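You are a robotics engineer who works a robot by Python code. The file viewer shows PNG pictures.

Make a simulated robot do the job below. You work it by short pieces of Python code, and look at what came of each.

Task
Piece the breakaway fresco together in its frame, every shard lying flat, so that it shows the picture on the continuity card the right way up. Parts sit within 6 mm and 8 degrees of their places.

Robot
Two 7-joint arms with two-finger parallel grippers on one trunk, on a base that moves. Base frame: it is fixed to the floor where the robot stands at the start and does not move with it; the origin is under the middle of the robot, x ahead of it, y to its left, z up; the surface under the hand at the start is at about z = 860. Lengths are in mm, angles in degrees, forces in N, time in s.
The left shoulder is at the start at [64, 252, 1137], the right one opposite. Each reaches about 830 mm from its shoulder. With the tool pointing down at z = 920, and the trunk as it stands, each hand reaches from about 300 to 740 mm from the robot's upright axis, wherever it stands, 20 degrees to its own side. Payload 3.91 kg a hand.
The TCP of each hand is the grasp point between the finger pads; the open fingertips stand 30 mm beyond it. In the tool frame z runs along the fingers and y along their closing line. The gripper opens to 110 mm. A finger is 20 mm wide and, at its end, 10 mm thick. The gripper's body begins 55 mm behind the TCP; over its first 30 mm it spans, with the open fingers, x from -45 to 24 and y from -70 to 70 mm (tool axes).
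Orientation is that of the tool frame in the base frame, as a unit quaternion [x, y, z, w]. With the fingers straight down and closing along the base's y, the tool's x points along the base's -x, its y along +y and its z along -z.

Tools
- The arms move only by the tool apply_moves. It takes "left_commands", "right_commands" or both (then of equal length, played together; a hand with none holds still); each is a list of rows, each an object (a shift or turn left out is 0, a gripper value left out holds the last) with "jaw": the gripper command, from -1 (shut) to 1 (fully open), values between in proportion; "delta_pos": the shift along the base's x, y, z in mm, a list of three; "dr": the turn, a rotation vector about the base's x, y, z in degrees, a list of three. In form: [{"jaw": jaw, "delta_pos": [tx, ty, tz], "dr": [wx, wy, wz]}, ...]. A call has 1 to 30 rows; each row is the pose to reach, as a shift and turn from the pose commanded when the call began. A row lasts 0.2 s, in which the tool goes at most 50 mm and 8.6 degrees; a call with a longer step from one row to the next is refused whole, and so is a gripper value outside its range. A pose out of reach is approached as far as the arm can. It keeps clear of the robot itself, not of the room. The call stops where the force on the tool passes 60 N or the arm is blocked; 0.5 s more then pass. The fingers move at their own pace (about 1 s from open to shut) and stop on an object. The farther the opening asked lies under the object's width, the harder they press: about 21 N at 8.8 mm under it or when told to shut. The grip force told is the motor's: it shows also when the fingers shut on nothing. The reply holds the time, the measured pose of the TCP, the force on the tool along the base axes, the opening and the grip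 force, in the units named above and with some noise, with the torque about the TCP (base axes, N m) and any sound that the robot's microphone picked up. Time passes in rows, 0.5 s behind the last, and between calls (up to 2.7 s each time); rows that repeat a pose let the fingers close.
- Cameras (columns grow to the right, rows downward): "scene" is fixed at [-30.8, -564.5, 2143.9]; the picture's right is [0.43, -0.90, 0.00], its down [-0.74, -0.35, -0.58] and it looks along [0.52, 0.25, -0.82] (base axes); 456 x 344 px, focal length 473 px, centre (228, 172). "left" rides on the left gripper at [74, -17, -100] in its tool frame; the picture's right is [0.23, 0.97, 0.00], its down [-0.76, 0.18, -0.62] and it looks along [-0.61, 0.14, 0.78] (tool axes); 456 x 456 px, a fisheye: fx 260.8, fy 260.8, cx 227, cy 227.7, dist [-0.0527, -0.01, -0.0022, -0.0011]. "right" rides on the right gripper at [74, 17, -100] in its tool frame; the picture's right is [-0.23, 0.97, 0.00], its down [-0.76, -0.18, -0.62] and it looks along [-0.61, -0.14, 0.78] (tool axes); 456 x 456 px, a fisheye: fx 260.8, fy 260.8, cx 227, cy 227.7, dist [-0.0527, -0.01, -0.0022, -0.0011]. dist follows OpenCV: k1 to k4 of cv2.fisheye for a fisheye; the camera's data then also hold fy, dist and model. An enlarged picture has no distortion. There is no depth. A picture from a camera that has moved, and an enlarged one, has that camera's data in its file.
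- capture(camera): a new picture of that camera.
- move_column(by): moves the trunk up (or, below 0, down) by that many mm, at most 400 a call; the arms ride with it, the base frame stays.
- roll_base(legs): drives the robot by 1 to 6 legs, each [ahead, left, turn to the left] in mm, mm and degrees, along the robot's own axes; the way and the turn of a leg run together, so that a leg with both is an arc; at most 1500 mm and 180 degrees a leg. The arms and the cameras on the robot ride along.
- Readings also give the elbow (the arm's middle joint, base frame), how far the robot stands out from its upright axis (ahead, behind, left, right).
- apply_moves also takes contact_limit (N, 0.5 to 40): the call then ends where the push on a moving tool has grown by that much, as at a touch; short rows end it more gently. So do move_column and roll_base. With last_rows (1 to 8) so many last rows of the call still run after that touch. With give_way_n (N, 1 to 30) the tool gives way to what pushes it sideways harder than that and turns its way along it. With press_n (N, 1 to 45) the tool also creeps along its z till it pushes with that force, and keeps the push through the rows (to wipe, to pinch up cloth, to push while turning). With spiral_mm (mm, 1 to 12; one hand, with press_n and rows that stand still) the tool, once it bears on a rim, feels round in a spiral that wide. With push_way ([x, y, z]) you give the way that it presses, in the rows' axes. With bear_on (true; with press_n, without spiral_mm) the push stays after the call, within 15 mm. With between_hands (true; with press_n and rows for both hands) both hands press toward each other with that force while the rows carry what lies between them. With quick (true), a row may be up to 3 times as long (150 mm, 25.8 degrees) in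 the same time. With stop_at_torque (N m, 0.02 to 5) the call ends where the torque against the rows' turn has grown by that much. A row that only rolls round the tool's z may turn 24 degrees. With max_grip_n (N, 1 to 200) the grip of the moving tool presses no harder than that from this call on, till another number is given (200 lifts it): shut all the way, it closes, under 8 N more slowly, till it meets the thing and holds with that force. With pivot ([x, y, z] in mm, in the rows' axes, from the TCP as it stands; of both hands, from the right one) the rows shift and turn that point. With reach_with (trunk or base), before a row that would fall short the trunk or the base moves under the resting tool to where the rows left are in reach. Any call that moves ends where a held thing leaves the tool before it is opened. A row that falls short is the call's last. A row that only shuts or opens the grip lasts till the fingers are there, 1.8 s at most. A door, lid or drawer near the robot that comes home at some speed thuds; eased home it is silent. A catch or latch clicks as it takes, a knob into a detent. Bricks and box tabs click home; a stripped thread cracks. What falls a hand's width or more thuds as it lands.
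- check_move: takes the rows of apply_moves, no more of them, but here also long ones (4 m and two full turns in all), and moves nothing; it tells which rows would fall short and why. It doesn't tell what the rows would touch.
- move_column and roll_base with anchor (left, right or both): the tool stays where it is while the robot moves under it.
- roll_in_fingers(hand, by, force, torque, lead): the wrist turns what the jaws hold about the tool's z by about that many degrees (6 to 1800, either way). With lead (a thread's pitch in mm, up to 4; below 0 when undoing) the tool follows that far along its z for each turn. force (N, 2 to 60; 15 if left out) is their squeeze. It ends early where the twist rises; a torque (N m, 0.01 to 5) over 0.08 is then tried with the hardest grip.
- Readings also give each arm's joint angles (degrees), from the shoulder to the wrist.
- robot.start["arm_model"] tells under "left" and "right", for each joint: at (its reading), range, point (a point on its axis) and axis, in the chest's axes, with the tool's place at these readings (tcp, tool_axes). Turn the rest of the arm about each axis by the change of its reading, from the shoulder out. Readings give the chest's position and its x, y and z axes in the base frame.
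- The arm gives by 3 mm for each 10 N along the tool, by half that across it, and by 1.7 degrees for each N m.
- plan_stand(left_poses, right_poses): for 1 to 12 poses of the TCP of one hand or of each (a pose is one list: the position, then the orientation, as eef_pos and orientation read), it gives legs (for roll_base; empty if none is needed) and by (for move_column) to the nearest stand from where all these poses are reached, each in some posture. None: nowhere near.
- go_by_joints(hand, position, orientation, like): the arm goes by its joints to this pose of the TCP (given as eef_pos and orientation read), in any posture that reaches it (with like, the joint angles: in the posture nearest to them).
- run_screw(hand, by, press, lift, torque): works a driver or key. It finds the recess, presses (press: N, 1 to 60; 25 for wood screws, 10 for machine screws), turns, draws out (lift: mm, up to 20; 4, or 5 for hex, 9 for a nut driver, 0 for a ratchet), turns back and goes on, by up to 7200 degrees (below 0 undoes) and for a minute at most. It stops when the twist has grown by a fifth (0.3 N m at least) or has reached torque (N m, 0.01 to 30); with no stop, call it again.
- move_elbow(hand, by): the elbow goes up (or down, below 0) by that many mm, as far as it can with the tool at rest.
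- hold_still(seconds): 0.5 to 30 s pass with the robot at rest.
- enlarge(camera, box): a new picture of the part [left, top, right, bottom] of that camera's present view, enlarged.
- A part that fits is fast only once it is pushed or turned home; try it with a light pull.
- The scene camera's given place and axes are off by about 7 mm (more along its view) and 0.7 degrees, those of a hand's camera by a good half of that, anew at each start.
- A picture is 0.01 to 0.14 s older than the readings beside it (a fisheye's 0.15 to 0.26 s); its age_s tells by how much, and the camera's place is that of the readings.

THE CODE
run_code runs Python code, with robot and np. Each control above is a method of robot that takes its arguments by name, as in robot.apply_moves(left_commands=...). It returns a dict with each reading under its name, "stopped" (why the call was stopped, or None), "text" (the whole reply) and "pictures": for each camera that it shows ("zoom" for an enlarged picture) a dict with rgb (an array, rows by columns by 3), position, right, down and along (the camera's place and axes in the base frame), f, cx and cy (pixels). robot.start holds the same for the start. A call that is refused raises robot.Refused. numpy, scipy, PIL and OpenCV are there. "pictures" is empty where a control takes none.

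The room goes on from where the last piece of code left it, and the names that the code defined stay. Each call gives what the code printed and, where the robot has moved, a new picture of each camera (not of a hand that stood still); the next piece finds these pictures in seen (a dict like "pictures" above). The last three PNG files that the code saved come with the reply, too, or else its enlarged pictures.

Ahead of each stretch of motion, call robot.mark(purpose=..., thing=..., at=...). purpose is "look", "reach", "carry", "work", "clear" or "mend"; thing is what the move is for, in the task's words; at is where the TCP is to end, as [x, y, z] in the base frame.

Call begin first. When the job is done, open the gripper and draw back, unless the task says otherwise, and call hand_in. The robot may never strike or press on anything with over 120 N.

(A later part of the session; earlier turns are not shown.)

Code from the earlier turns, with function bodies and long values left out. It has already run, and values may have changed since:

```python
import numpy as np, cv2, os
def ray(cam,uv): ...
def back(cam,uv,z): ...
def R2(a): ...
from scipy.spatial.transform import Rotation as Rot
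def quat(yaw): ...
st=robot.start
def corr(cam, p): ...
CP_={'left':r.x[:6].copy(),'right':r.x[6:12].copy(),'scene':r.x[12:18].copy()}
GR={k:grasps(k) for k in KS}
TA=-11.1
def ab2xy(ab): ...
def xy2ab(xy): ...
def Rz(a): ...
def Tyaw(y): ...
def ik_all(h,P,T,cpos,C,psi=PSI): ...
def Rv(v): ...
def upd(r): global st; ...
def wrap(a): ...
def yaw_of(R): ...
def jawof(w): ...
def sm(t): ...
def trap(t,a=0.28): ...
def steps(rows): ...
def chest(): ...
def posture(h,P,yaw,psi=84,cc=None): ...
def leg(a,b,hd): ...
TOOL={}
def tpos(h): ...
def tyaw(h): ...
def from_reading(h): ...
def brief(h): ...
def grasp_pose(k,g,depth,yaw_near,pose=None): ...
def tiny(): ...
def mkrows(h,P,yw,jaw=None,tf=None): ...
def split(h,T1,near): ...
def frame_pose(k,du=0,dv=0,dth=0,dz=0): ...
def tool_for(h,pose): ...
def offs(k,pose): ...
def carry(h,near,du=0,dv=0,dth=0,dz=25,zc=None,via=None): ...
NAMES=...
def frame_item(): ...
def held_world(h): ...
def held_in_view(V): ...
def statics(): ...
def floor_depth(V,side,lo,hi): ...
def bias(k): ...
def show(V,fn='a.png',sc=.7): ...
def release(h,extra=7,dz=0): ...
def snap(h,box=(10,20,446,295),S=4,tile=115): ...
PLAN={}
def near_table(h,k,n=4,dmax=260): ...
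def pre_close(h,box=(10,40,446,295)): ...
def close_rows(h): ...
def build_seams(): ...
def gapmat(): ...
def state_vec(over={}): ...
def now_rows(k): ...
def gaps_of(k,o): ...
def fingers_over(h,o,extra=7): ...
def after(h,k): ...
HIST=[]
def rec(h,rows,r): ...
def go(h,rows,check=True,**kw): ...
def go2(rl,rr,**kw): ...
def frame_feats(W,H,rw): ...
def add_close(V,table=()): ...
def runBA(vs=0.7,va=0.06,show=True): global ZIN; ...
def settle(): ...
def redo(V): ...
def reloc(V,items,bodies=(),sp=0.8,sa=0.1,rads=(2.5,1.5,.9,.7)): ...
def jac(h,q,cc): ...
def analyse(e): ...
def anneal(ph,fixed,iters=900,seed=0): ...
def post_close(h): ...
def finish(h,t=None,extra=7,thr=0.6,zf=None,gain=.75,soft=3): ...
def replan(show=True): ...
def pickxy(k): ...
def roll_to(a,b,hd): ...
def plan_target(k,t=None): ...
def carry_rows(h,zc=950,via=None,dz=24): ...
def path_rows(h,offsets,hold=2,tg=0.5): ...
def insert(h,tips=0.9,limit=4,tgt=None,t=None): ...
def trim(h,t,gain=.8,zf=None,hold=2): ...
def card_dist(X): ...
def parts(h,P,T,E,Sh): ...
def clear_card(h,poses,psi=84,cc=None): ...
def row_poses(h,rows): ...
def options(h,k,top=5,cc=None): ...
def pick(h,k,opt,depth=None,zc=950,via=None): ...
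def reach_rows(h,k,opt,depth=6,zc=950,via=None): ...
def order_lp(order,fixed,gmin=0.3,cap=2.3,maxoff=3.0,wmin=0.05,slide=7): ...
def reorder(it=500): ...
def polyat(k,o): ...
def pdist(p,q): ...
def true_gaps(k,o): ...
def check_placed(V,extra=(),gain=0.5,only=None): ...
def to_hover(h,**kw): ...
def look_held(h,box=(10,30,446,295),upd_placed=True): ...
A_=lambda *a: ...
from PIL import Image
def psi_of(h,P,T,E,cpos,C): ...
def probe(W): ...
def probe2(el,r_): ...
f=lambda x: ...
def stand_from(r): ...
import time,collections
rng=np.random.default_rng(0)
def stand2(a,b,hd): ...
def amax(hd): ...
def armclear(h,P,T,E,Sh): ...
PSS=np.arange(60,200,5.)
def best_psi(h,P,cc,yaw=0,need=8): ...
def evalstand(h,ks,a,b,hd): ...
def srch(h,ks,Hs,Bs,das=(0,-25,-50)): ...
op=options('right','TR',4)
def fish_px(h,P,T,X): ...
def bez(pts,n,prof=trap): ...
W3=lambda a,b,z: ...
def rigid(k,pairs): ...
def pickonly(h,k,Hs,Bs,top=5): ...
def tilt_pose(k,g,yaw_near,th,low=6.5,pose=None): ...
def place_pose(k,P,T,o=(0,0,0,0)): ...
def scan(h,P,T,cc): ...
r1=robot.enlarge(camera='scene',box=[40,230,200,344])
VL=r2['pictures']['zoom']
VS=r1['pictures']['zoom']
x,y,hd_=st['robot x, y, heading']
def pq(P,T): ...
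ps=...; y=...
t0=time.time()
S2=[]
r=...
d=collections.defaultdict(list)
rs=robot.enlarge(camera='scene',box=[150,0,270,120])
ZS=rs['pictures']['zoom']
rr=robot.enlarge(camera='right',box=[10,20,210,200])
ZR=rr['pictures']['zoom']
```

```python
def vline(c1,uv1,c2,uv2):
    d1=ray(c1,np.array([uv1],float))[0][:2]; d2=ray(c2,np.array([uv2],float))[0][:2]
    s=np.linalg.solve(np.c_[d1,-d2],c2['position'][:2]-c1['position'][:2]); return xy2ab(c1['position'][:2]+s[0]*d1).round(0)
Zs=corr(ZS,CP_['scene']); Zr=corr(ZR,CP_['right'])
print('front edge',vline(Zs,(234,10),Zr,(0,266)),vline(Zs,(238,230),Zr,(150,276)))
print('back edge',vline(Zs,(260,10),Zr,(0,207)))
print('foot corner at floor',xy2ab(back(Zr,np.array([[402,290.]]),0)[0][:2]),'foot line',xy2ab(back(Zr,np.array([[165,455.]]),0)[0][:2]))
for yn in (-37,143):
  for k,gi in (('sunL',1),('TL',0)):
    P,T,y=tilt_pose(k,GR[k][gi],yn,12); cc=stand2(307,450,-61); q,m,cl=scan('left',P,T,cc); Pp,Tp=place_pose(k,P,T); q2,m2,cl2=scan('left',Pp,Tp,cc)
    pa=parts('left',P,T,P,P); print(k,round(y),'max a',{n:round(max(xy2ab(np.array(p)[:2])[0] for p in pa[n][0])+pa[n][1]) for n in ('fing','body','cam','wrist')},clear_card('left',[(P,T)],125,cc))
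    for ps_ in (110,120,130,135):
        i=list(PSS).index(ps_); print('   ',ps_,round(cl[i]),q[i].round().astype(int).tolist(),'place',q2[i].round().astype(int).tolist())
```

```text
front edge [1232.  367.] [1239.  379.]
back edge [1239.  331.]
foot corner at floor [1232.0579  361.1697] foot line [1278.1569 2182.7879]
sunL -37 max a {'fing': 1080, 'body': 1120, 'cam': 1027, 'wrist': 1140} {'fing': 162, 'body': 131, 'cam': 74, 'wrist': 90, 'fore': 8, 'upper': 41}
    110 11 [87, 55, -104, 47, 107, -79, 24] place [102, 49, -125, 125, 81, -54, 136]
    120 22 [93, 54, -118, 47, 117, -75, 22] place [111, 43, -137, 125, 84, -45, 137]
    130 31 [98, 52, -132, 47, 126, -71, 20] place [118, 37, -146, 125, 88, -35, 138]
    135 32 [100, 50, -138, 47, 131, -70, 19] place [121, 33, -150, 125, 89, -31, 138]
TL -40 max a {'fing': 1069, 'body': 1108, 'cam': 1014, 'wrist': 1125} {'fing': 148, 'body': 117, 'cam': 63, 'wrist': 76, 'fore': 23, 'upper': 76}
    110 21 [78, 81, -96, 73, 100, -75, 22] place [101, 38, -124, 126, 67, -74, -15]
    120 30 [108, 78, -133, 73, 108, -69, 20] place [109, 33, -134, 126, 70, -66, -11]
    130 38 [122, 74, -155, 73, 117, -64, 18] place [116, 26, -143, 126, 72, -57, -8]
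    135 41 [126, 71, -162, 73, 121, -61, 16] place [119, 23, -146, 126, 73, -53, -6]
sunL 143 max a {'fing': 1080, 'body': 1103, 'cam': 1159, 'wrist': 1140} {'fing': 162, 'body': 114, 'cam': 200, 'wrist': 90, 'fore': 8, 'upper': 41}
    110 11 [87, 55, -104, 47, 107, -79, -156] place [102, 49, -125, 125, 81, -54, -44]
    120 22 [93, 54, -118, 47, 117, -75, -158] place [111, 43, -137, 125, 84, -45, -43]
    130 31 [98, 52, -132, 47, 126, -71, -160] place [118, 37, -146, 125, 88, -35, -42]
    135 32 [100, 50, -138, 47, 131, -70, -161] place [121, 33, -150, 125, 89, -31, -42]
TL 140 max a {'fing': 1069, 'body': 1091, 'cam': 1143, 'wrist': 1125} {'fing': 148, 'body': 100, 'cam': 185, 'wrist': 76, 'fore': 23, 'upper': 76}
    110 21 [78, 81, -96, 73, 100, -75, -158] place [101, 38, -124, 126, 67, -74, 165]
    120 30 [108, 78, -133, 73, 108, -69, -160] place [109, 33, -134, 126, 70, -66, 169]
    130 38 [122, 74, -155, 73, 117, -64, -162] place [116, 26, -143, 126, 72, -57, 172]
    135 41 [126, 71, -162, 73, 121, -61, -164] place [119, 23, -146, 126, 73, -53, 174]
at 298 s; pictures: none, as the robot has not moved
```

```python
h='right'; k='TR'; c_,g,o,blk=op[0]; A,y=grasp_pose(k,g,5.0,61)
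PLAN[h]=dict(k=k,g=g,d=o['d'],depth=5.0,blk=blk)
n=19; i=np.arange(1,n+1); s=trap(i/15); P0=tpos(h)
P=np.c_[P0[:2]+s[:,None]*(A-P0)[:2],P0[2]+(A[2]-P0[2])*trap(i/n,.4)**1.25]
P=np.vstack([P,P[-1:]]); s=np.r_[s,1]
rows=mkrows(h,P,(y-tyaw(h))*s,[jawof(g['w']+14)]*len(P)); c=clear_card(h,row_poses(h,rows)); print(c,steps(rows),P[:,2].round(),s.round(2))
assert min(c.values())>40
robot.mark(purpose='reach',thing=NAMES[k],at=A.round(1).tolist())
r=go(h,rows); assert not r['stopped']
go(h,[dict(jaw=-1.,delta_pos=[0,0,0],dr=[0,0,0])]*4,check=False,max_grip_n=12)
V=post_close(h); tiny()
```

```text
{'fing': 98, 'body': 52, 'cam': 101, 'wrist': 62, 'fore': 57, 'upper': 181} (np.float64(13.1922098224672), np.float64(8.741025899112008)) [1039. 1038. 1036. 1033. 1028. 1021. 1012. 1001.  989.  977.  964.  951.  939.  929.  920.  914.  909.  906.  905.  905.] [0.01 0.04 0.1  0.18 0.27 0.36 0.45 0.55 0.64 0.73 0.82 0.9  0.96 0.99 1.   1.   1.   1.   1.   1.  ]
right t=301.8 read [1053.3, -20.1, 903.6] (est [1053.2  -19.4  905. ]) yaw 60.67 w 71.6 grip 0.1 F [-0.4, -0.5, 0.1] q [ 74  47 -73  58  76 -80 -17] elbow [815.6, -207.6, 1155.8] stopped None
right t=303.6 read [1053.4, -20.0, 903.5] (est [1053.2  -19.4  905. ]) yaw 60.67 w 57.1 grip 12.1 F [0.14, -0.01, 0.06] q [ 74  47 -73  57  76 -80 -17] elbow [815.6, -207.6, 1155.8] stopped None
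held TR z 0.25 [ 0.04  0.   -0.04] moved [-0.35 -0.36] 0.09 n 393 mad 0.048 inl 0.97 in tool: centre [-5.48 -1.25] depth 5.23 tilt [ 0.28 -0.  ] w 57.1 of 57.3
   outline {0: -0.02, 1: 0.1, 2: 0.05, 4: -0.09, 5: 0.01}
at 304 s; pictures: scene, right, n.png
```

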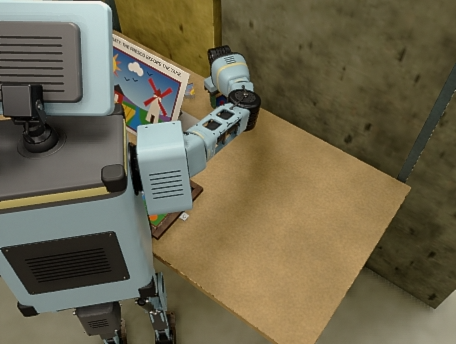

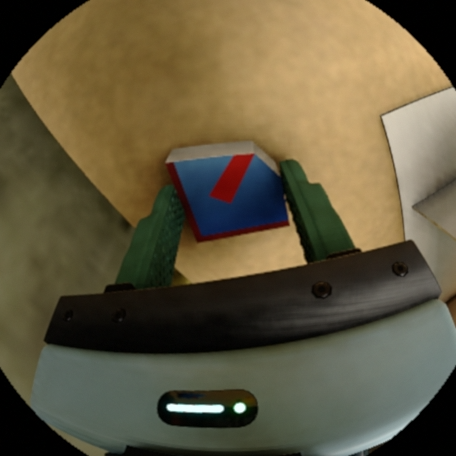

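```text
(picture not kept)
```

```python
h='right'; k='TR'
t,e,e2,_=plan_target(k); Pp,Tp=tool_for(h,frame_pose(k,*e,24)); ypl=yaw_of(Tp@Tyaw(0).T); print('place',xy2ab(Pp[:2]),Pp[2],ypl)
x0,y0,h0=st['robot x, y, heading']; P1=W3(850,0,975); rel=(P1[:2]-[x0,y0])@R2(h0)
hdB=23.; Bxy=Pp[:2]-R2(TA+hdB)@rel; Bab=xy2ab(Bxy); yaw1=ypl+(h0-(TA+hdB)); print('B',Bab,hdB,'yaw1',yaw1)
P0=tpos(h); P,s=bez([P0,P0+[0,0,75],W3(1010,20,985),P1],17); P=np.vstack([P,P[-1:]]); s=np.r_[s,1]
sy=sm((s-.1)/.9); rows=mkrows(h,P,wrap(yaw1-tyaw(h))*sy); c=clear_card(h,row_poses(h,rows)); print(c,steps(rows),P[:5].round(1))
print('at B',posture(h,Pp,ypl,cc=stand2(*Bab,hdB)).round(), 'carry',posture(h,P1,yaw1).round())
def roll_clear(a,b,hd,hands=('left','right'),n=16):
    x0,y0,h0=st['robot x, y, heading']; L=leg(a,b,hd); out={}; cp,Cc=chest()
    for f in np.linspace(0,1,n+1):
        t_=L[2]*f; p=np.array([x0,y0])+R2(h0+t_/2)@(np.array(L[:2])*f*np.sinc(np.radians(t_/2)/np.pi)); Rr=Rz(t_); mv=lambda X:(np.array(X)-[x0,y0,0])@Rr.T+np.r_[p,0]
        out['base a-amax']=max(out.get('base a-amax',-999),round(xy2ab(p)[0]-amax(h0+t_-TA)))
        for hh in hands:
            Sh=cp+Cc@[20,252*(1 if hh=='left' else -1),0]
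            for nm,(X,rad) in parts(hh,*TOOL[hh],np.array(st[hh+'_elbow']),Sh).items():
                key=hh[0]+nm; out[key]=min(out.get(key,999),round(card_dist(mv(X)).min()-rad))
    return out
assert min(c.values())>40
robot.mark(purpose='carry',thing=NAMES[k],at=tool_for(h,frame_pose(k))[0].round(1).tolist())
r=go(h,rows); assert not r['stopped']
rc=roll_clear(*Bab,hdB); print(rc)
assert min(v for kk,v in rc.items() if kk!='base a-amax')>40 and rc['base a-amax']<0
r=roll_to(*Bab,hdB); settle(); V=look_held(h); tiny()
```

```text
room TR 1.5 sunL 2.2 TL 2.1
target [-0. -0. -0.] {'wall+1+0': [0.62, 0.62], 'wall+0+1': [0.62, 0.62], 'bird1': [1.07, 1.13], 'mill': [1.35, 1.35], 'bladeR': [1.78, 2.16]} | past shards at [ 1.52  0.64 -0.02] gap 2.62 | past wall at [-0.49 -0.74 -0.08] wall 1.08 shards 0.52
place [651.5178  51.4272] 936.7774693138589 -11.199710887961112
B [219.2976 359.3637] 23.0 yaw1 11.90028911203889
{'fing': 99, 'body': 68, 'cam': 102, 'wrist': 61, 'fore': 56, 'upper': 181} (np.float64(25.5471426973742), np.float64(6.608010724158569)) [[1053.2  -19.5  907.4]
 [1052.8  -20.5  915.4]
 [1050.8  -25.   927.8]
 [1045.7  -35.9  942.2]
 [1035.9  -53.4  955.3]]
at B [-19.  72.  14. 124.  68. -87.  51.] carry [-23.  75.  23. 126.  74. -90.  52.]
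right t=307.6 read [835.5, -162.5, 975.2] (est [ 834.1 -163.6  975. ]) yaw 11.71 w 57.1 grip 12.6 F [0.3, -0.6, 0.3] q [ 62  95 -72 126  81 -72  56] elbow [698.3, -424.4, 1263.2] stopped None
{'base a-amax': -7, 'lfing': 404, 'lbody': 434, 'lcam': 496, 'lwrist': 483, 'lfore': 540, 'lupper': 637, 'rfing': 107, 'rbody': 100, 'rcam': 190, 'rwrist': 120, 'rfore': 199, 'rupper': 386}
leg [47.1, 267.9, -23.1]
None [286.3, 308.9, 11.8] ab [221. 358.] 22.9 {}
left t=310.7 read [612.2, 814.4, 1104.2] (est [ 612.2  814.4 1104.2]) yaw 31.80 w 59.0 grip 0.1 F [0.7, 0.3, 0.5] q [  74   67  -50  102   84 -107   50] elbow [324.4, 881.5, 1207.2] stopped None
right t=310.7 read [650.8, -77.3, 975.5] (est [650.8 -77.3 975.5]) yaw -11.36 w 57.1 grip 12.3 F [0.5, -0.2, -0.8] q [ 62  95 -72 126  81 -73  56] elbow [421.3, -257.0, 1263.0] stopped None
slip [ 0.05 -0.    0.    0.01 -0.01 -0.01] n 303 mad 0.010 (free 0.011) in tool: centre [-5.53 -1.24] depth 5.23 tilt [ 0.29 -0.02]
reloc [-1.28  0.99  0.28  0.05 -0.01 -0.1 ] sd [0.17 0.14 0.12 0.04 0.05 0.02] ['F:152/0.05', 'edgeR:205/0.07', 'base:159/0.08', 'sunT:481/0.10', 'cloud:339/0.08', 'tree:261/0.10', 'BL:57/0.10', 'house:171/0.05', 'roof:576/0.07', 'hill:144/0.14', 'birds:334/0.08', 'bird1:306/0.06', 'mill:489/0.12', 'bladeR:424/0.09'] | tool [649.49 -76.33 975.76] vs est [-1.31  0.97  0.26] [ 0.05  0.07 -0.03]
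OFFSET TR [ 2.84  1.45 -0.23 63.04] tilt [-0.55  0.14]
placed, changed: cloud [0.13 0.46 0.1 ] d[ 0.21 -0.06 -0.07]; house [-0.66 -1.07  0.12] d[ 0.15 -0.07  0.26]; hill [-1.72 -1.08  0.69] d[ 0.07 -0.19 -0.19]; mill [ 0.35 -0.81 -0.08] d[-0.15  0.04 -0.19]
at 311 s; pictures: scene, right, left, n.png
```

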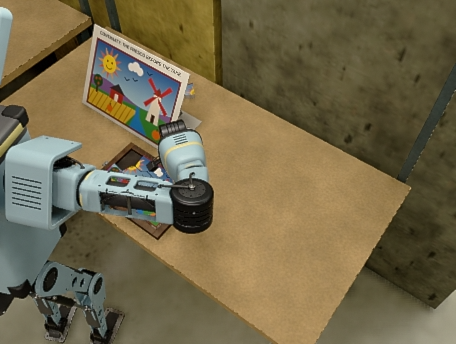

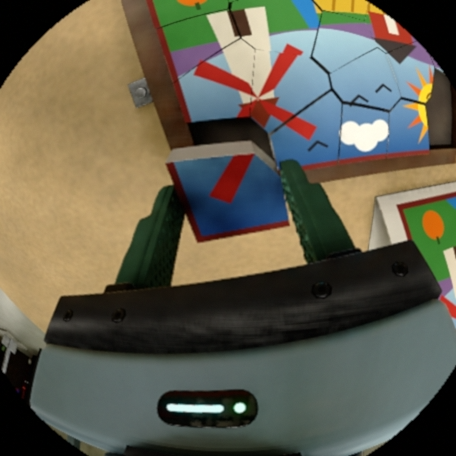

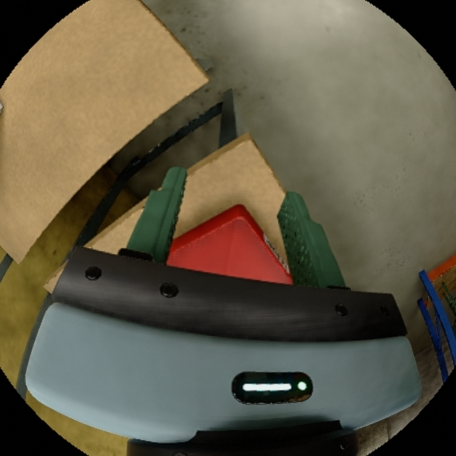

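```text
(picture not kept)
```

```python
h='right'; k='TR'
t,e,e2,_=plan_target(k); o=offs(k,held_world(h))
seq=[(*(o[:3]+(e-o[:3])*min(1,f*1.3)),o[3]+(24-o[3])*f) for f in (.12,.4,.72,.93,1,1)]
robot.mark(purpose='carry',thing=NAMES[k],at=tool_for(h,frame_pose(k))[0].round(1).tolist())
r=go(h,path_rows(h,seq)); settle(); V=look_held(h); print('true gaps',true_gaps(k,offs(k,held_world(h)))); analyse(HIST[-1]); tiny()
```

```text
room TR 1.5 sunL 2.2 TL 2.1
target [-0. -0. -0.] {'wall+1+0': [0.62, 0.62], 'wall+0+1': [0.62, 0.62], 'bird1': [1.07, 1.12], 'mill': [1.36, 1.39], 'bladeR': [1.76, 2.16]} | past shards at [ 1.52  0.64 -0.02] gap 2.62 | past wall at [-0.5  -0.74 -0.08] wall 1.08 shards 0.54
right t=312.9 read [649.9, -76.6, 936.9] (est [649.2 -75.  936.8]) yaw -11.36 w 57.1 grip 12.6 F [0.08, -0.16, -0.42] q [ 58  92 -75 124  76 -68  58] elbow [430.5, -258.3, 1249.6] stopped None
slip [ 0.01  0.04  0.01  0.01 -0.01  0.  ] n 303 mad 0.012 (free 0.012) in tool: centre [-5.53 -1.2 ] depth 5.24 tilt [ 0.31 -0.03]
reloc [ 0.02 -0.15  0.05  0.01  0.03 -0.14] sd [0.13 0.13 0.1  0.04 0.05 0.02] ['F:115/0.06', 'edgeR:189/0.06', 'base:121/0.10', 'sunT:324/0.07', 'cloud:339/0.07', 'house:194/0.07', 'roof:293/0.07', 'hill:147/0.15', 'birds:334/0.10', 'bird1:251/0.06', 'mill:491/0.08', 'bladeR:424/0.08'] | tool [649.08 -75.26 936.78] vs est [-0.11 -0.29  0.  ] [-0.04 -0.3  -0.19]
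OFFSET TR [ 1.81  0.85 -0.2  24.07] tilt [-0.59  0.11]
placed, changed: hill [-1.68 -1.15  0.6 ] d[ 0.09 -0.17 -0.2 ]
true gaps {'bird1': 2.93, 'mill': 3.36, 'bladeR': 2.92}
right cmd [ -0.3   1.4 -39. ] [0.07 0.28 0.21] err [-0.11 -0.29  0.   -0.04 -0.3  -0.19] 
   dq read [-3.6 -2.8 -2.9 -2.3 -4.7  4.9  1.5] 
   dq err  [-0.05  0.17 -0.07  0.19 -0.32  0.3   0.35] null [-0.72  0.01  0.7   0.    0.01  0.03  0.01]
at 313 s; pictures: scene, right, n.png
```

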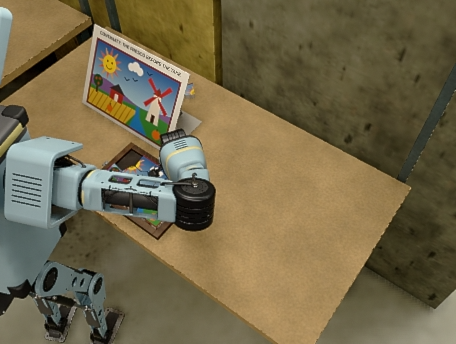

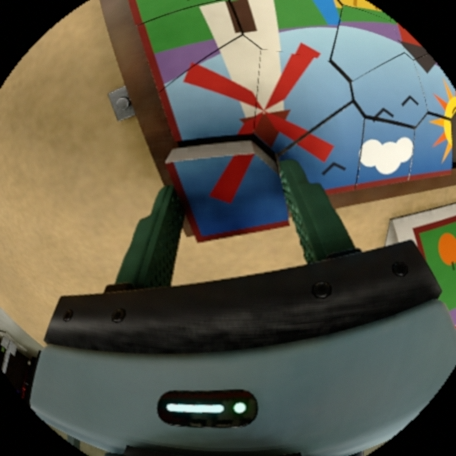

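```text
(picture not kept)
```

```python
V=insert('right',tgt=(A_(-0.2,-0.4,0),A_(1.5,0.6,0),A_(-0.8,-0.95,0),True))
print(true_gaps('TR',offs('TR',held_world('right'))))
tiny()
```

```text
fingers over {'bird1', 'mill'} final dz 6.1
right t=316.2 read [649.4, -73.0, 918.9] (est [648.5 -73.1 918.9]) yaw -10.91 w 57.1 grip 12.6 F [-0.14, 0.08, -0.99] q [ 56  90 -76 122  75 -66  58] elbow [438.4, -255.1, 1241.9] stopped None
slip [-0.01 -0.01  0.    0.    0.01  0.01] n 303 mad 0.013 (free 0.013) in tool: centre [-5.52 -1.21] depth 5.24 tilt [ 0.29 -0.03]
reloc [ 0.25  0.28  0.35  0.05  0.02 -0.12] sd [0.11 0.11 0.08 0.04 0.05 0.03] ['F:128/0.02', 'edgeR:190/0.04', 'base:122/0.09', 'sunT:166/0.14', 'cloud:339/0.06', 'house:172/0.05', 'roof:111/0.07', 'hill:162/0.07', 'birds:334/0.07', 'bird1:190/0.03', 'mill:471/0.05', 'bladeR:424/0.06'] | tool [648.64 -72.87 919.2 ] vs est [0.15 0.23 0.3 ] [0.15 0.4  0.27]
OFFSET TR [-0.51 -0.35  0.27  6.42] tilt [ 0.12 -0.11]
placed, changed: base [-1.2   0.79 -0.73] d[-0.02 -0.15 -0.29]
{'wall+1+0': [0.98, 1.25], 'wall+0+1': [0.84, 1.12], 'bird1': [0.39, 0.6], 'mill': [0.73, 0.86], 'bladeR': [1.27, 1.87]} F [-0.15, -0.23, -0.63]
right cmd [ -0.6   2.2 -17.9] [0.05 0.3  0.2 ] err [0.15 0.23 0.3  0.15 0.4  0.27] 
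   dq read [-1.6 -1.8 -1.  -1.7 -1.2  1.5 -0.1] 
   dq err  [ 0.09 -0.14  0.1  -0.27  0.58 -0.31 -0.63] null [-0.71  0.    0.71  0.    0.    0.01  0.  ]
{'bird1': 0.4, 'mill': 0.73, 'bladeR': 1.27}
at 317 s; pictures: scene, right, n.png
```

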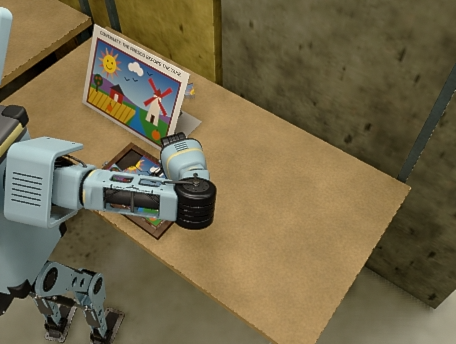

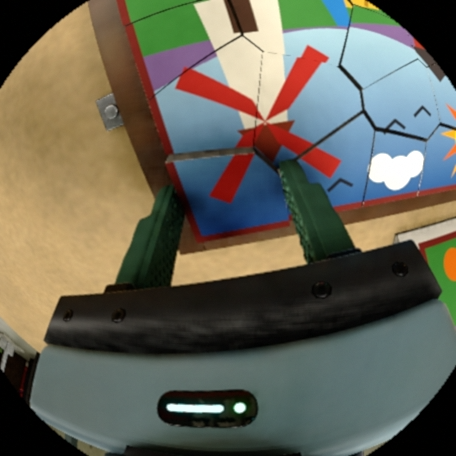

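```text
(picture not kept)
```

```python
V=finish('right',thr=.9)
replan(); tiny()
```

```text
right t=317.8 read [649.5, -72.9, 918.8] (est [648.6 -72.9 919.2]) yaw -10.91 w 65.0 grip 0.1 F [-0.1, -0.19, -0.27] q [ 56  90 -76 122  75 -66  58] elbow [438.4, -255.1, 1241.9] stopped None
expected [-0.51 -0.35  0.27]
reloc [ 0.26  0.06 -0.03  0.05  0.04 -0.12] sd [0.1  0.11 0.08 0.04 0.04 0.02] ['F:125/0.02', 'edgeR:189/0.03', 'base:121/0.10', 'sunT:165/0.13', 'cloud:337/0.06', 'house:171/0.04', 'roof:111/0.06', 'hill:160/0.04', 'birds:334/0.06', 'bird1:173/0.02', 'mill:479/0.05', 'bladeR:424/0.06'] | tool [648.77 -72.87 919.1 ] vs est [ 0.12  0.   -0.1 ] [0.01 0.01 0.  ]
RESTS TR [-0.06  0.28 -0.07] mad 0.103 | free fit dz 0.59 tilt [0.11 0.18]
placed, changed: base [-1.21  0.75 -0.82] d[-0.03 -0.07 -0.17]
{'wall+1+0': [0.72, 0.65], 'wall+0+1': [0.37, 0.3], 'bird1': [1.04, 1.04], 'mill': [1.52, 1.54], 'bladeR': [2.04, 2.37]}
room sunL 2.2 TL 2.1
at 318 s; pictures: scene, right, n.png
```

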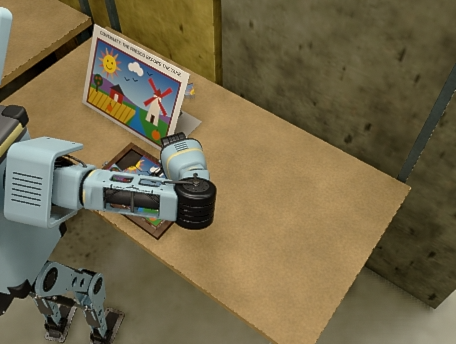

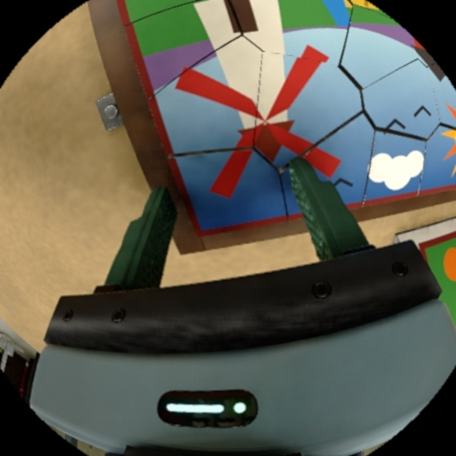

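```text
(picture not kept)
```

```python
AM=robot.start['arm_model']
def fkj(h,q,cc):
    m=AM[h]; R=np.eye(3); t=np.zeros(3); ax=[];pt=[]
    for i in range(7):
        a=np.array(m['axis'][i],float); a/=np.linalg.norm(a); p=np.array(m['point'][i],float); ax.append(R@a); pt.append(R@p+t)
        Ri=Rot.from_rotvec(a*np.radians(q[i]-m['at'][i])).as_matrix(); t=R@(p-Ri@p)+t; R=R@Ri
    U,_,Vt=np.linalg.svd(np.array(m['tool_axes']).T); P=R@m['tcp']+t; T=R@U@Vt; cp,Cc=cc
    ax=np.array(ax)@Cc.T; pt=np.array(pt)@Cc.T+cp; P=Cc@P+cp; T=Cc@T
    J=np.vstack([np.cross(ax,P-pt).T/1000,ax.T]); return P,T,J,pt
def sim_arm(h,q0,poses,cc,w=np.ones(7),sub=2,lim=True):
    q=np.array(q0,float); out=[]; rg=np.array(AM[h]['range']); P0,T0_,_,_=fkj(h,q,cc); prev=(P0,T0_)
    for P1,T1 in poses:
        rv=Rot.from_matrix(T1@prev[1].T).as_rotvec()
        for f in np.arange(1,sub+1)/sub:
            Pd=prev[0]+(P1-prev[0])*f; Td=Rot.from_rotvec(rv*f).as_matrix()@prev[1]
            for it in range(2):
                P,T,J,pt=fkj(h,q,cc); e=np.r_[(Pd-P)/1000,Rot.from_matrix(Td@T.T).as_rotvec()]; Wi=1/np.array(w,float)
                for rep in range(3):
                    dq=np.degrees(Wi*(J.T@np.linalg.solve((J*Wi)@J.T+1e-6*np.eye(6),e))); bad=((q+dq<rg[:,0]+1)&(dq<0))|((q+dq>rg[:,1]-1)&(dq>0))
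                    if not (lim and bad.any()): break
                    Wi=np.where(bad,1e-6,Wi)
                q=q+dq
        prev=(P1,T1); P,T,J,pt=fkj(h,q,cc); out.append((q.copy(),pt[3],P,T))
    return out
print(fkj('right',st['right_joint angles'],chest())[0],st['right_eef_pos'],fkj('right',st['right_joint angles'],chest())[3][3],st['right_elbow'])
big=[e for e in HIST if np.abs(e['q1']-e['q0']).max()>15 and not e['stopped']]
def nullerr(e,w):
    P0,T0_,_,_=fkj(e['h'],e['q0'],e['cc']); poses=[(P0+r_['delta_pos'],Rv(r_['dr'])@T0_) for r_ in e['rows']]
    o=sim_arm(e['h'],e['q0'],poses,e['cc'],w,sub=1)[-1]; P,T,J,pt=fkj(e['h'],e['q1'],e['cc'])
    return psi_of(e['h'],P0,T0_,fkj(e['h'],e['q0'],e['cc'])[3][3],*e['cc'])[0],psi_of(e['h'],o[2],o[3],o[1],*e['cc'])[0],psi_of(e['h'],P,T,pt[3],*e['cc'])[0]
for e in big: print(e['h'],np.round(nullerr(e,np.ones(7)),1),len(e['rows']))
```

```text
[648.3882 -72.4674 918.4146] [649.5, -72.9, 918.8] [ 439.0962 -255.3637 1240.8003] [438.4, -255.1, 1241.9]
left [87.2 84.3 84.2] 27
right [89.3 83.2 82.9] 27
right [82.6 86.5 84.9] 21
right [85.  78.1 80.9] 26
right [80.6 88.2 88.2] 24
right [88.2 78.8 80.9] 30
right [80.7 86.2 85.7] 15
right [86.7 84.8 84.4] 30
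right [83.1 98.4 98.9] 29
right [98.8 80.4 81.8] 30
right [83.1 88.5 88.8] 25
right [88.8 84.4 84.4] 25
right [84.4 84.2 84.6] 27
right [84.6 79.5 79.1] 28
right [78.9 94.3 94.3] 20
right [94.2 79.2 81.9] 30
right [81.9 86.1 86.3] 21
right [86.2 81.1 80.1] 21
right [79.8 90.9 90.9] 25
right [90.8 80.5 80.5] 26
right [80.3 78.9 79. ] 20
right [79.1 81.3 80.9] 30
right [81.9 83.2 82.8] 16
right [82.9 82.6 82. ] 23
right [81.9 89.9 89.7] 28
right [89.6 81.3 81.8] 27
right [ 81.6 103.2 102.6] 22
right [102.6  79.6  80.6] 23
right [81.4 83.8 83. ] 26
right [83.1 81.  81.4] 30
right [77.3 81.2 80.7] 23
right [80.7 82.7 83.4] 20
right [ 83.4 102.5 102.9] 18
at 318 s; pictures: none, as the robot has not moved
```

```python
def slerp(T0_,T1,s,dyaw=None):
    R=T1@T0_.T; y=yaw_of(R); y=y if dyaw is None else y+360*np.round((dyaw-y)/360); rv=Rot.from_matrix(Rz(-y)@R).as_rotvec()
    return [Rz(y*f)@Rot.from_rotvec(rv*f).as_matrix()@T0_ for f in s]
def eval_path(h,q0,poses,cc,held=False):
    o=sim_arm(h,q0,poses,cc,sub=1); Sh=cc[0]+cc[1]@[20,252*(1 if h=='left' else -1),0]; w={}; rg=np.array(AM[h]['range'])
    for (q,E,_,_),(P,T) in zip(o,poses):
        pa=parts(h,P,T,E,Sh); d={nm:card_dist(np.array(pa[nm][0])).min()-pa[nm][1] for nm in ('fing','body','cam','wrist')}; d['arm']=armclear(h,P,T,E,Sh)
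        if held: d['shard']=card_dist(P+T@[0,0,35]).min()-50
        for nm,v in d.items(): w[nm]=min(w.get(nm,999),round(v))
    Q=np.array([a[0] for a in o]); mg=np.minimum(Q-rg[:,0],rg[:,1]-Q).min(0)
    return dict(q=o[-1][0],cl=w,mg=mg.round().astype(int).tolist(),psi=round(psi_of(h,o[-1][2],o[-1][3],o[-1][1],*cc)[0]),err=round(max(np.linalg.norm(a[2]-p[0]) for a,p in zip(o,poses)),1),Q=Q)
def mkpath(P0,T0_,ctrl,P1,T1,n,s0=.05,s1=.8,dyaw=None):
    P,s=bez([P0]+ctrl+[P1],n); return list(zip(P,slerp(T0_,T1,sm((s-s0)/(s1-s0)),dyaw)))
def whole(sa,psi0,th=12,pre=(886,300,1235),verbose=True):
    h='left'; cc=stand2(*sa); PS,TS,_=tilt_pose('sunL',GR['sunL'][1],-37,th); PT,TT,_=tilt_pose('TL',GR['TL'][0],-40,th)
    P0=W3(*pre); T0_=TS; q=ik_all(h,P0,T0_,*cc,np.array([float(psi0)]))[0][0,0]; res=[]
    if verbose: print('pre',q.round())
    for k,P,T in (('sunL',PS,TS),('TL',PT,TT)):
        a,b=xy2ab(P[:2]); Pp,Tp=place_pose(k,P,T,(0,0,0,8)); pa,pb=xy2ab(Pp[:2])
        if k=='sunL': ctrl=[W3(a-15,b,1235),W3(a-5,b,1120)]
        else: ctrl=[P0+[0,0,380],W3(860,b-60,1330),W3(a+10,b,1300),W3(a-5,b,1100)]
        r=eval_path(h,q,mkpath(P0,T0_,ctrl,P,T,26),cc); q=r['q']; res.append((k,r))
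        r=eval_path(h,q,mkpath(P,T,[W3(a-5,b,1100),W3(a+10,b,1300),W3(860,(b+pb)/2,1330),Pp+[0,0,380]],Pp,Tp,28,.35,.9),cc,True); q=r['q']; res.append((k+' pl',r)); P0,T0_=Pp,Tp
    if verbose:
        for nm,r in res: print('  ',nm,'psi',r['psi'],r['q'].round().astype(int).tolist(),r['cl'],'margins',r['mg'],'err',r['err'])
    return res
for psi0 in (125,135,145): print(psi0); whole((307,450,-61),psi0)
```

```text
125
pre [ 163.   48. -161.   87.  137.  -89.   46.]
   sunL psi 146 [104, 47, -151, 47, 143, -67, 15] {'fing': 53, 'body': 79, 'cam': 34, 'wrist': 86, 'arm': 33} margins [7, 70, -14, 45, 21, 23, 127] err 0.0
   sunL pl psi 131 [120, 36, -147, 125, 89, -35, 137] {'fing': 50, 'body': 81, 'cam': 35, 'wrist': 87, 'arm': 35, 'shard': 31} margins [4, 59, -4, 13, 22, 17, 35] err 0.0
   TL psi 125 [117, 76, -145, 73, 112, -66, 19] {'fing': 38, 'body': 65, 'cam': 24, 'wrist': 72, 'arm': 34} margins [3, 59, 0, 12, 35, 0, 35] err 18.6
   TL pl psi 122 [112, 32, -136, 127, 71, -65, -11] {'fing': 39, 'body': 65, 'cam': 23, 'wrist': 72, 'arm': 35, 'shard': 26} margins [2, 55, 2, 10, 41, 2, 130] err 4.0
135
pre [ 166.   41. -170.   87.  144.  -85.   40.]
   sunL psi 152 [105, 45, -158, 47, 149, -65, 13] {'fing': 53, 'body': 79, 'cam': 34, 'wrist': 86, 'arm': 34} margins [4, 64, -23, 45, 15, 27, 132] err 0.0
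   sunL pl psi 139 [124, 30, -154, 125, 93, -27, 137] {'fing': 50, 'body': 81, 'cam': 35, 'wrist': 87, 'arm': 35, 'shard': 31} margins [1, 53, -11, 13, 15, 20, 35] err 4.1
   TL psi 125 [117, 76, -146, 73, 112, -66, 19] {'fing': 38, 'body': 65, 'cam': 24, 'wrist': 72, 'arm': 34} margins [2, 53, -7, 12, 33, 0, 35] err 18.7
   TL pl psi 122 [112, 32, -136, 127, 71, -64, -11] {'fing': 39, 'body': 65, 'cam': 23, 'wrist': 72, 'arm': 35, 'shard': 26} margins [2, 55, 1, 10, 41, 2, 130] err 4.0
145
pre [ 167.   35. -178.   87.  152.  -81.   34.]
   sunL psi 158 [106, 42, -164, 47, 156, -64, 10] {'fing': 53, 'body': 79, 'cam': 34, 'wrist': 86, 'arm': 34} margins [3, 58, -31, 45, 8, 30, 138] err 0.0
   sunL pl psi 149 [128, 22, -160, 125, 99, -19, 135] {'fing': 50, 'body': 81, 'cam': 35, 'wrist': 87, 'arm': 35, 'shard': 31} margins [0, 45, -17, 13, 8, 23, 37] err 14.9
   TL psi 125 [117, 76, -146, 73, 112, -66, 19] {'fing': 38, 'body': 65, 'cam': 24, 'wrist': 72, 'arm': 34} margins [2, 46, -13, 12, 32, 0, 38] err 18.7
   TL pl psi 122 [112, 32, -136, 127, 71, -64, -11] {'fing': 39, 'body': 65, 'cam': 23, 'wrist': 72, 'arm': 35, 'shard': 26} margins [2, 55, 1, 10, 41, 2, 130] err 4.0
at 318 s; pictures: none, as the robot has not moved
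```

```python
cc=stand2(307,450,-61); h='left'
def Tlean(yaw,th,az=-26):   # wrist leans toward table azimuth az by th
    u=np.r_[R2(TA+az)@[1,0],0]; return Rot.from_rotvec(np.cross([0,0,1],u)*np.radians(th)).as_matrix()@Tyaw(yaw)
for ab_,z in (((892,330),1200),((892,440),1200),((980,320),1150),((980,470),1150),((780,320),1150)):
    for th in (12,0,-20):
        r=ik_all(h,W3(*ab_,z),Tlean(-37,th),*cc,np.array([90.,100,110,120,130]))
        print(ab_,z,th,'q4',round(r[0][0,0,3]),[r[0][0,i,[0,1,2,5]].round().astype(int).tolist() for i in range(5)])
```

```text
(892, 330) 1200 12 q4 93 [[135, 71, -114, -107], [151, 67, -136, -100], [161, 61, -151, -94], [166, 55, -163, -88], [168, 48, -172, -82]]
(892, 330) 1200 0 q4 103 [[145, 74, -121, -100], [162, 69, -144, -93], [171, 62, -158, -85], [175, 55, -168, -78], [176, 47, -176, -72]]
(892, 330) 1200 -20 q4 118 [[161, 78, -135, -92], [178, 71, -157, -83], [184, 63, -169, -74], [186, 55, -176, -66], [186, 47, 178, -57]]
(892, 440) 1200 12 q4 105 [[204, 78, 179, -108], [202, 71, 174, -100], [199, 63, 170, -93], [196, 56, 166, -87], [193, 48, 162, -81]]
(892, 440) 1200 0 q4 114 [[222, 76, 162, -100], [215, 68, 163, -92], [209, 61, 163, -84], [205, 53, 160, -76], [200, 45, 158, -69]]
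(892, 440) 1200 -20 q4 128 [[-116, 71, 143, -88], [231, 64, 149, -79], [223, 56, 152, -70], [216, 49, 152, -61], [210, 41, 151, -52]]
(980, 320) 1150 12 q4 72 [[117, 67, -102, -106], [130, 65, -122, -100], [139, 61, -138, -94], [146, 56, -152, -89], [149, 51, -163, -85]]
(980, 320) 1150 0 q4 85 [[123, 72, -107, -97], [140, 69, -131, -90], [151, 64, -148, -83], [157, 58, -161, -77], [159, 52, -171, -71]]
(980, 320) 1150 -20 q4 102 [[136, 79, -119, -85], [159, 74, -149, -77], [168, 67, -164, -69], [172, 60, -173, -61], [172, 52, 179, -53]]
(980, 470) 1150 12 q4 89 [[198, 83, 178, -106], [195, 76, 173, -100], [191, 70, 169, -93], [187, 63, 165, -87], [184, 57, 161, -81]]
(980, 470) 1150 0 q4 99 [[-128, 80, 144, -97], [216, 74, 153, -89], [206, 67, 155, -81], [199, 60, 155, -74], [194, 54, 153, -68]]
(980, 470) 1150 -20 q4 114 [[-103, 73, 119, -81], [-122, 68, 132, -72], [225, 62, 138, -64], [214, 56, 141, -55], [206, 50, 142, -47]]
(780, 320) 1150 12 q4 116 [[123, 73, -103, -98], [145, 69, -130, -90], [158, 63, -148, -83], [165, 55, -159, -75], [169, 48, -168, -69]]
(780, 320) 1150 0 q4 124 [[127, 74, -105, -96], [151, 70, -133, -87], [164, 63, -150, -78], [171, 55, -161, -70], [174, 47, -169, -62]]
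(780, 320) 1150 -20 q4 137 [[126, 75, -103, -96], [154, 71, -134, -87], [168, 64, -151, -77], [175, 56, -162, -67], [178, 47, -169, -58]]
at 318 s; pictures: none, as the robot has not moved
```

```python
from scipy.interpolate import CubicSpline
def spl(pts,n,prof=trap):
    pts=np.array(pts,float); t=np.r_[0,np.cumsum(np.linalg.norm(np.diff(pts,axis=0),axis=1)**.75)]; B=CubicSpline(t,pts,bc_type='natural')(np.linspace(0,t[-1],500))
    L=np.r_[0,np.cumsum(np.linalg.norm(np.diff(B,axis=0),axis=1))]; s=prof(np.arange(1,n+1)/n)
    return np.array([np.interp(s*L[-1],L,B[:,i]) for i in range(3)]).T,s
def mkpath2(P0,T0_,way,P1,T1,n,s0=.05,s1=.8,dyaw=None,prof=trap):
    P,s=spl([P0]+way+[P1],n,prof); return list(zip(P,slerp(T0_,T1,sm((s-s0)/(s1-s0)),dyaw)))
def over(P,Pp,zt=1205):     # waypoints from behind the card (P) to the front (Pp)
    a,b=xy2ab(P[:2]); pa,pb=xy2ab(Pp[:2]); bb=lambda f:b+(pb-b)*f
    return [W3(a+1,b,P[2]+45),W3(a+4,b,1040),W3(a-22,bb(.05),zt-45),W3(900,bb(.25),zt+2),W3(790,bb(.55),zt-25),W3(pa+50,bb(.88),1080),Pp+[0,0,50]]
def whole(sa,psi0,th=12,verbose=True):
    h='left'; cc=stand2(*sa); PS,TS,_=tilt_pose('sunL',GR['sunL'][1],-37,th); PT,TT,_=tilt_pose('TL',GR['TL'][0],-40,th)
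    P0=W3(900,325,1207); T0_=TS; r=ik_all(h,P0,T0_,*cc,np.array([float(psi0)])); q=r[0][0,0]; res=[]
    if verbose: print('pre',q.round())
    for k,P,T in (('sunL',PS,TS),('TL',PT,TT)):
        Pp,Tp=place_pose(k,P,T,(0,0,0,8))
        way=over(P,Pp)[:3][::-1] if k=='sunL' else over(P,P0,1195)[::-1]
        r=eval_path(h,q,mkpath2(P0,T0_,way,P,T,14 if k=='sunL' else 26,.1,.5),cc); q=r['q']; res.append((k,r))
        r=eval_path(h,q,mkpath2(P,T,over(P,Pp),Pp,Tp,26,.5,.92),cc,True); q=r['q']; res.append((k+' pl',r)); P0,T0_=Pp,Tp
    if verbose:
        for nm,r in res: print('  ',nm,'psi',r['psi'],r['q'].round().astype(int).tolist(),list(r['cl'].values()),'margins',r['mg'],'err',r['err'])
    return res
for hd,bs in ((-33,540),(-33,500),(-44,540),(-44,500)):
    a_=amax(hd)-3; b_=bs-252*np.cos(np.radians(hd))-14*np.sin(np.radians(hd)); print('==',round(a_),round(b_),hd); whole((a_,b_,hd),112)
```

```text
== 363 336 -33
pre [ 136.   42. -122.   88.  125.  -95.   45.]
   sunL psi 123 [94, 25, -124, 39, 120, -76, 16] [33, 90, 42, 88, 14] margins [35, 48, 23, 37, 39, 19, 128] err 0.0
   sunL pl psi 133 [118, 14, -141, 127, 89, -34, 133] [38, 90, 42, 88, 16, -2] margins [32, 37, 6, 13, 36, 19, 39] err 0.0
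   TL psi 126 [104, 49, -133, 67, 115, -68, 13] [24, 74, 30, 73, 24] margins [25, 37, 7, 12, 39, 18, 39] err 0.0
   TL pl psi 116 [106, 13, -128, 130, 67, -69, -16] [33, 74, 30, 73, 25, -3] margins [24, 36, 13, 8, 39, 17, 126] err 0.0
== 363 296 -33
pre [ 141.   47. -127.   93.  125.  -94.   43.]
   sunL psi 126 [98, 31, -128, 48, 121, -72, 16] [33, 90, 42, 88, 24] margins [30, 54, 18, 46, 39, 20, 130] err 0.0
   sunL pl psi 135 [119, 18, -145, 133, 81, -33, 138] [38, 90, 42, 88, 25, -2] margins [27, 41, 2, 6, 36, 20, 34] err 0.0
   TL psi 130 [108, 52, -140, 69, 117, -65, 9] [24, 74, 30, 73, 25] margins [17, 41, 2, 5, 39, 18, 34] err 0.0
   TL pl psi 118 [108, 17, -132, 136, 62, -69, -12] [33, 74, 30, 73, 27, -3] margins [16, 40, 6, 1, 40, 17, 129] err 0.1
== 340 368 -44
pre [ 144.   51. -132.   91.  126.  -94.   47.]
   sunL psi 130 [98, 37, -132, 47, 126, -72, 18] [33, 90, 42, 88, 28] margins [26, 60, 14, 45, 38, 20, 126] err 0.0
   sunL pl psi 136 [120, 20, -146, 128, 88, -31, 138] [38, 90, 42, 88, 29, -2] margins [24, 43, 1, 11, 35, 20, 34] err 0.0
   TL psi 130 [111, 59, -143, 71, 117, -64, 14] [24, 74, 30, 73, 33] margins [14, 44, 1, 10, 39, 15, 35] err 0.0
   TL pl psi 121 [110, 19, -133, 130, 68, -66, -11] [33, 74, 30, 73, 34, -3] margins [13, 42, 3, 7, 40, 14, 122] err 0.0
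== 340 328 -44
pre [ 152.   55. -140.   96.  126.  -94.   45.]
   sunL psi 133 [102, 42, -138, 54, 127, -68, 17] [33, 90, 42, 88, 34] margins [18, 65, 7, 49, 37, 21, 128] err 0.0
   sunL pl psi 131 [118, 29, -146, 134, 78, -36, 142] [38, 90, 42, 88, 36, -2] margins [16, 52, 1, 5, 35, 22, 30] err 0.0
   TL psi 130 [113, 64, -145, 73, 115, -64, 12] [24, 74, 30, 73, 30] margins [6, 52, 1, 4, 41, 11, 30] err 0.1
   TL pl psi 112 [103, 29, -129, 137, 61, -75, -12] [33, 74, 30, 73, 32, -3] margins [9, 52, 1, 1, 43, 9, 122] err 4.8
at 318 s; pictures: none, as the robot has not moved
```

```python
SL=(340,355,-44); cc=stand2(*SL); PS,TS,_=tilt_pose('sunL',GR['sunL'][1],-37,12)
Ppre=W3(895,330,1220); qpre=ik_all('left',Ppre,TS,*cc,np.array([110.]))[0][0,0]; print('qpre',qpre.round())
PB,TB,_,pt=fkj('left',qpre,chest()); print('at B',xy2ab(PB[:2]).round(),PB[2].round(),'elbow',pt[3].round())
q0=np.array(st['left_joint angles'])
for f in np.linspace(0,1,6):
    P,T,_,pt=fkj('left',q0+(qpre-q0)*f,chest()); print(round(f,1),xy2ab(P[:2]).round(),P[2].round(),np.degrees(np.arccos(-T[2,2])).round())
h='right'; P0=tpos(h); P1=P0+[-15,10,100]
robot.mark(purpose='clear',thing=NAMES['TR'],at=P1.round(1).tolist())
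P,s=bez([P0,P0+[0,0,60],P1],6); r=go(h,mkrows(h,P,s*0))
rz=robot.enlarge(camera='left',box=[120,110,340,300]); ZL=rz['pictures']['zoom']
```

```text
qpre [ 148.   53. -133.   93.  126.  -96.   47.]
at B [459. 859.] 1220.0 elbow [ 348.  839. 1403.]
0.0 [444. 918.] 1104.0 0.0
0.2 [466. 884.] 1117.0 4.0
0.4 [478. 859.] 1136.0 7.0
0.6 [480. 847.] 1159.0 10.0
0.8 [473. 847.] 1186.0 11.0
1.0 [459. 859.] 1220.0 12.0
right t=319.5 read [633.9, -63.7, 1016.9] (est [ 633.8  -62.9 1019.1]) yaw -10.90 w 65.0 grip 0.1 F [0.7, 0.8, -0.3] q [ 63  98 -66 132  85 -78  58] elbow [408.5, -264.5, 1276.7] stopped None
at 319 s; pictures: scene, right, 1667_zoom.png
```

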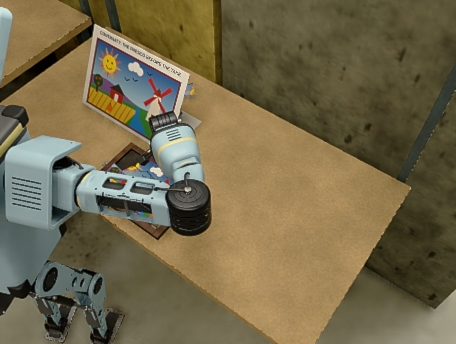

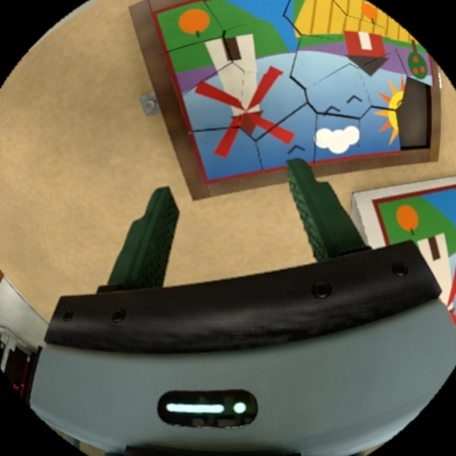

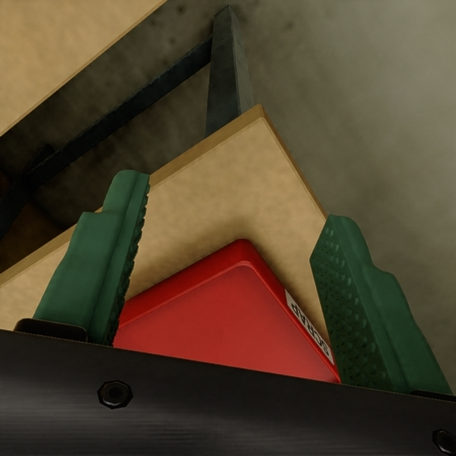

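```python
robot.mark(purpose='reach',thing=NAMES['sunL'],at=PS.round(1).tolist())
r=upd(robot.go_by_joints(hand='left',position=PB.round(1).tolist(),orientation=Rot.from_matrix(TB).as_quat().round(5).tolist(),like=qpre.round(1).tolist()))
from_reading('left'); print(brief('left'),r['stopped'],r['chest position'])
print(psi_of('left',*TOOL['left'],np.array(st['left_elbow']),*chest()))
print(roll_clear(*SL,n=30))
```

```text
left t=323.1 read [614.6, 755.2, 1219.7] (est [ 614.6  755.2 1219.7]) yaw 29.92 w 59.0 grip 0.0 F [-1.3, -0.7, 0.4] q [ 149   54 -133   94  125  -97   48] elbow [347.5, 839.5, 1399.6] stopped None None [279.8, 309.9, 1254.4]
(np.float64(109.35987479966887), np.float64(479.884258187436))
{'base a-amax': -3, 'lfing': 53, 'lbody': 134, 'lcam': 191, 'lwrist': 202, 'lfore': 223, 'lupper': 217, 'rfing': 155, 'rbody': 171, 'rcam': 283, 'rwrist': 217, 'rfore': 291, 'rupper': 480}
at 323 s; pictures: scene, left
```

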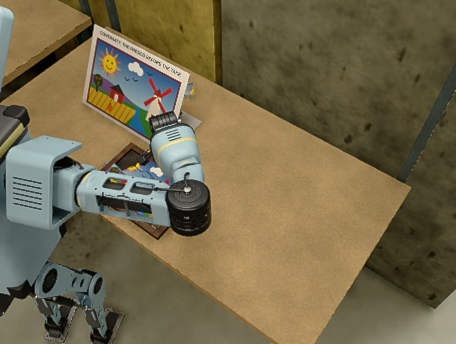

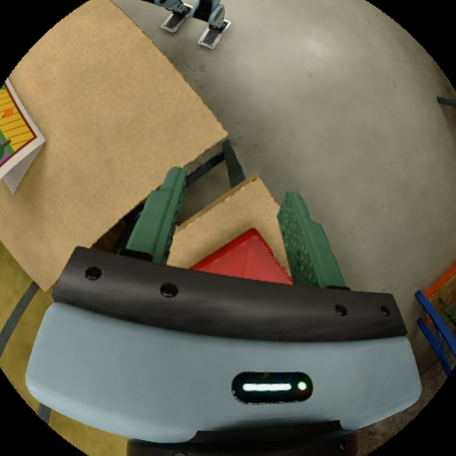

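```python
r=roll_to(*SL); settle(); print(st['chest position'],st['stands out'])
print(psi_of('left',*TOOL['left'],np.array(st['left_elbow']),*chest()), xy2ab(tpos('left')[:2]))
r=robot.capture(camera='left'); Image.fromarray(r['pictures']['left']['rgb']).resize((912,912),Image.LANCZOS).save('l0.png')
```

```text
leg [124.3, 19.3, -66.9]
None [403.7, 283.3, -54.8] ab [342. 356.] -43.699999999999996 {}
left t=326.8 read [940.0, 157.0, 1219.4] (est [ 940.   157.  1219.4]) yaw -36.70 w 59.0 grip 0.0 F [-0.2, 0.0, 0.1] q [ 149   54 -132   94  125  -97   48] elbow [914.6, 438.1, 1400.7] stopped None
right t=326.8 read [194.7, -181.6, 1018.8] (est [ 194.7 -181.6 1018.8]) yaw -77.66 w 65.0 grip 0.1 F [0.5, 0.0, 0.0] q [ 63  99 -66 132  86 -78  58] elbow [-75.3, -52.2, 1276.1] stopped None
[398.4, 291.3, 1254.4] [507.0, 280.0, 585.0, 655.0]
(np.float64(109.43114744862125), np.float64(481.7868185638834)) [892.1892 335.0336]
at 327 s; pictures: scene, right, left, l0.png
```

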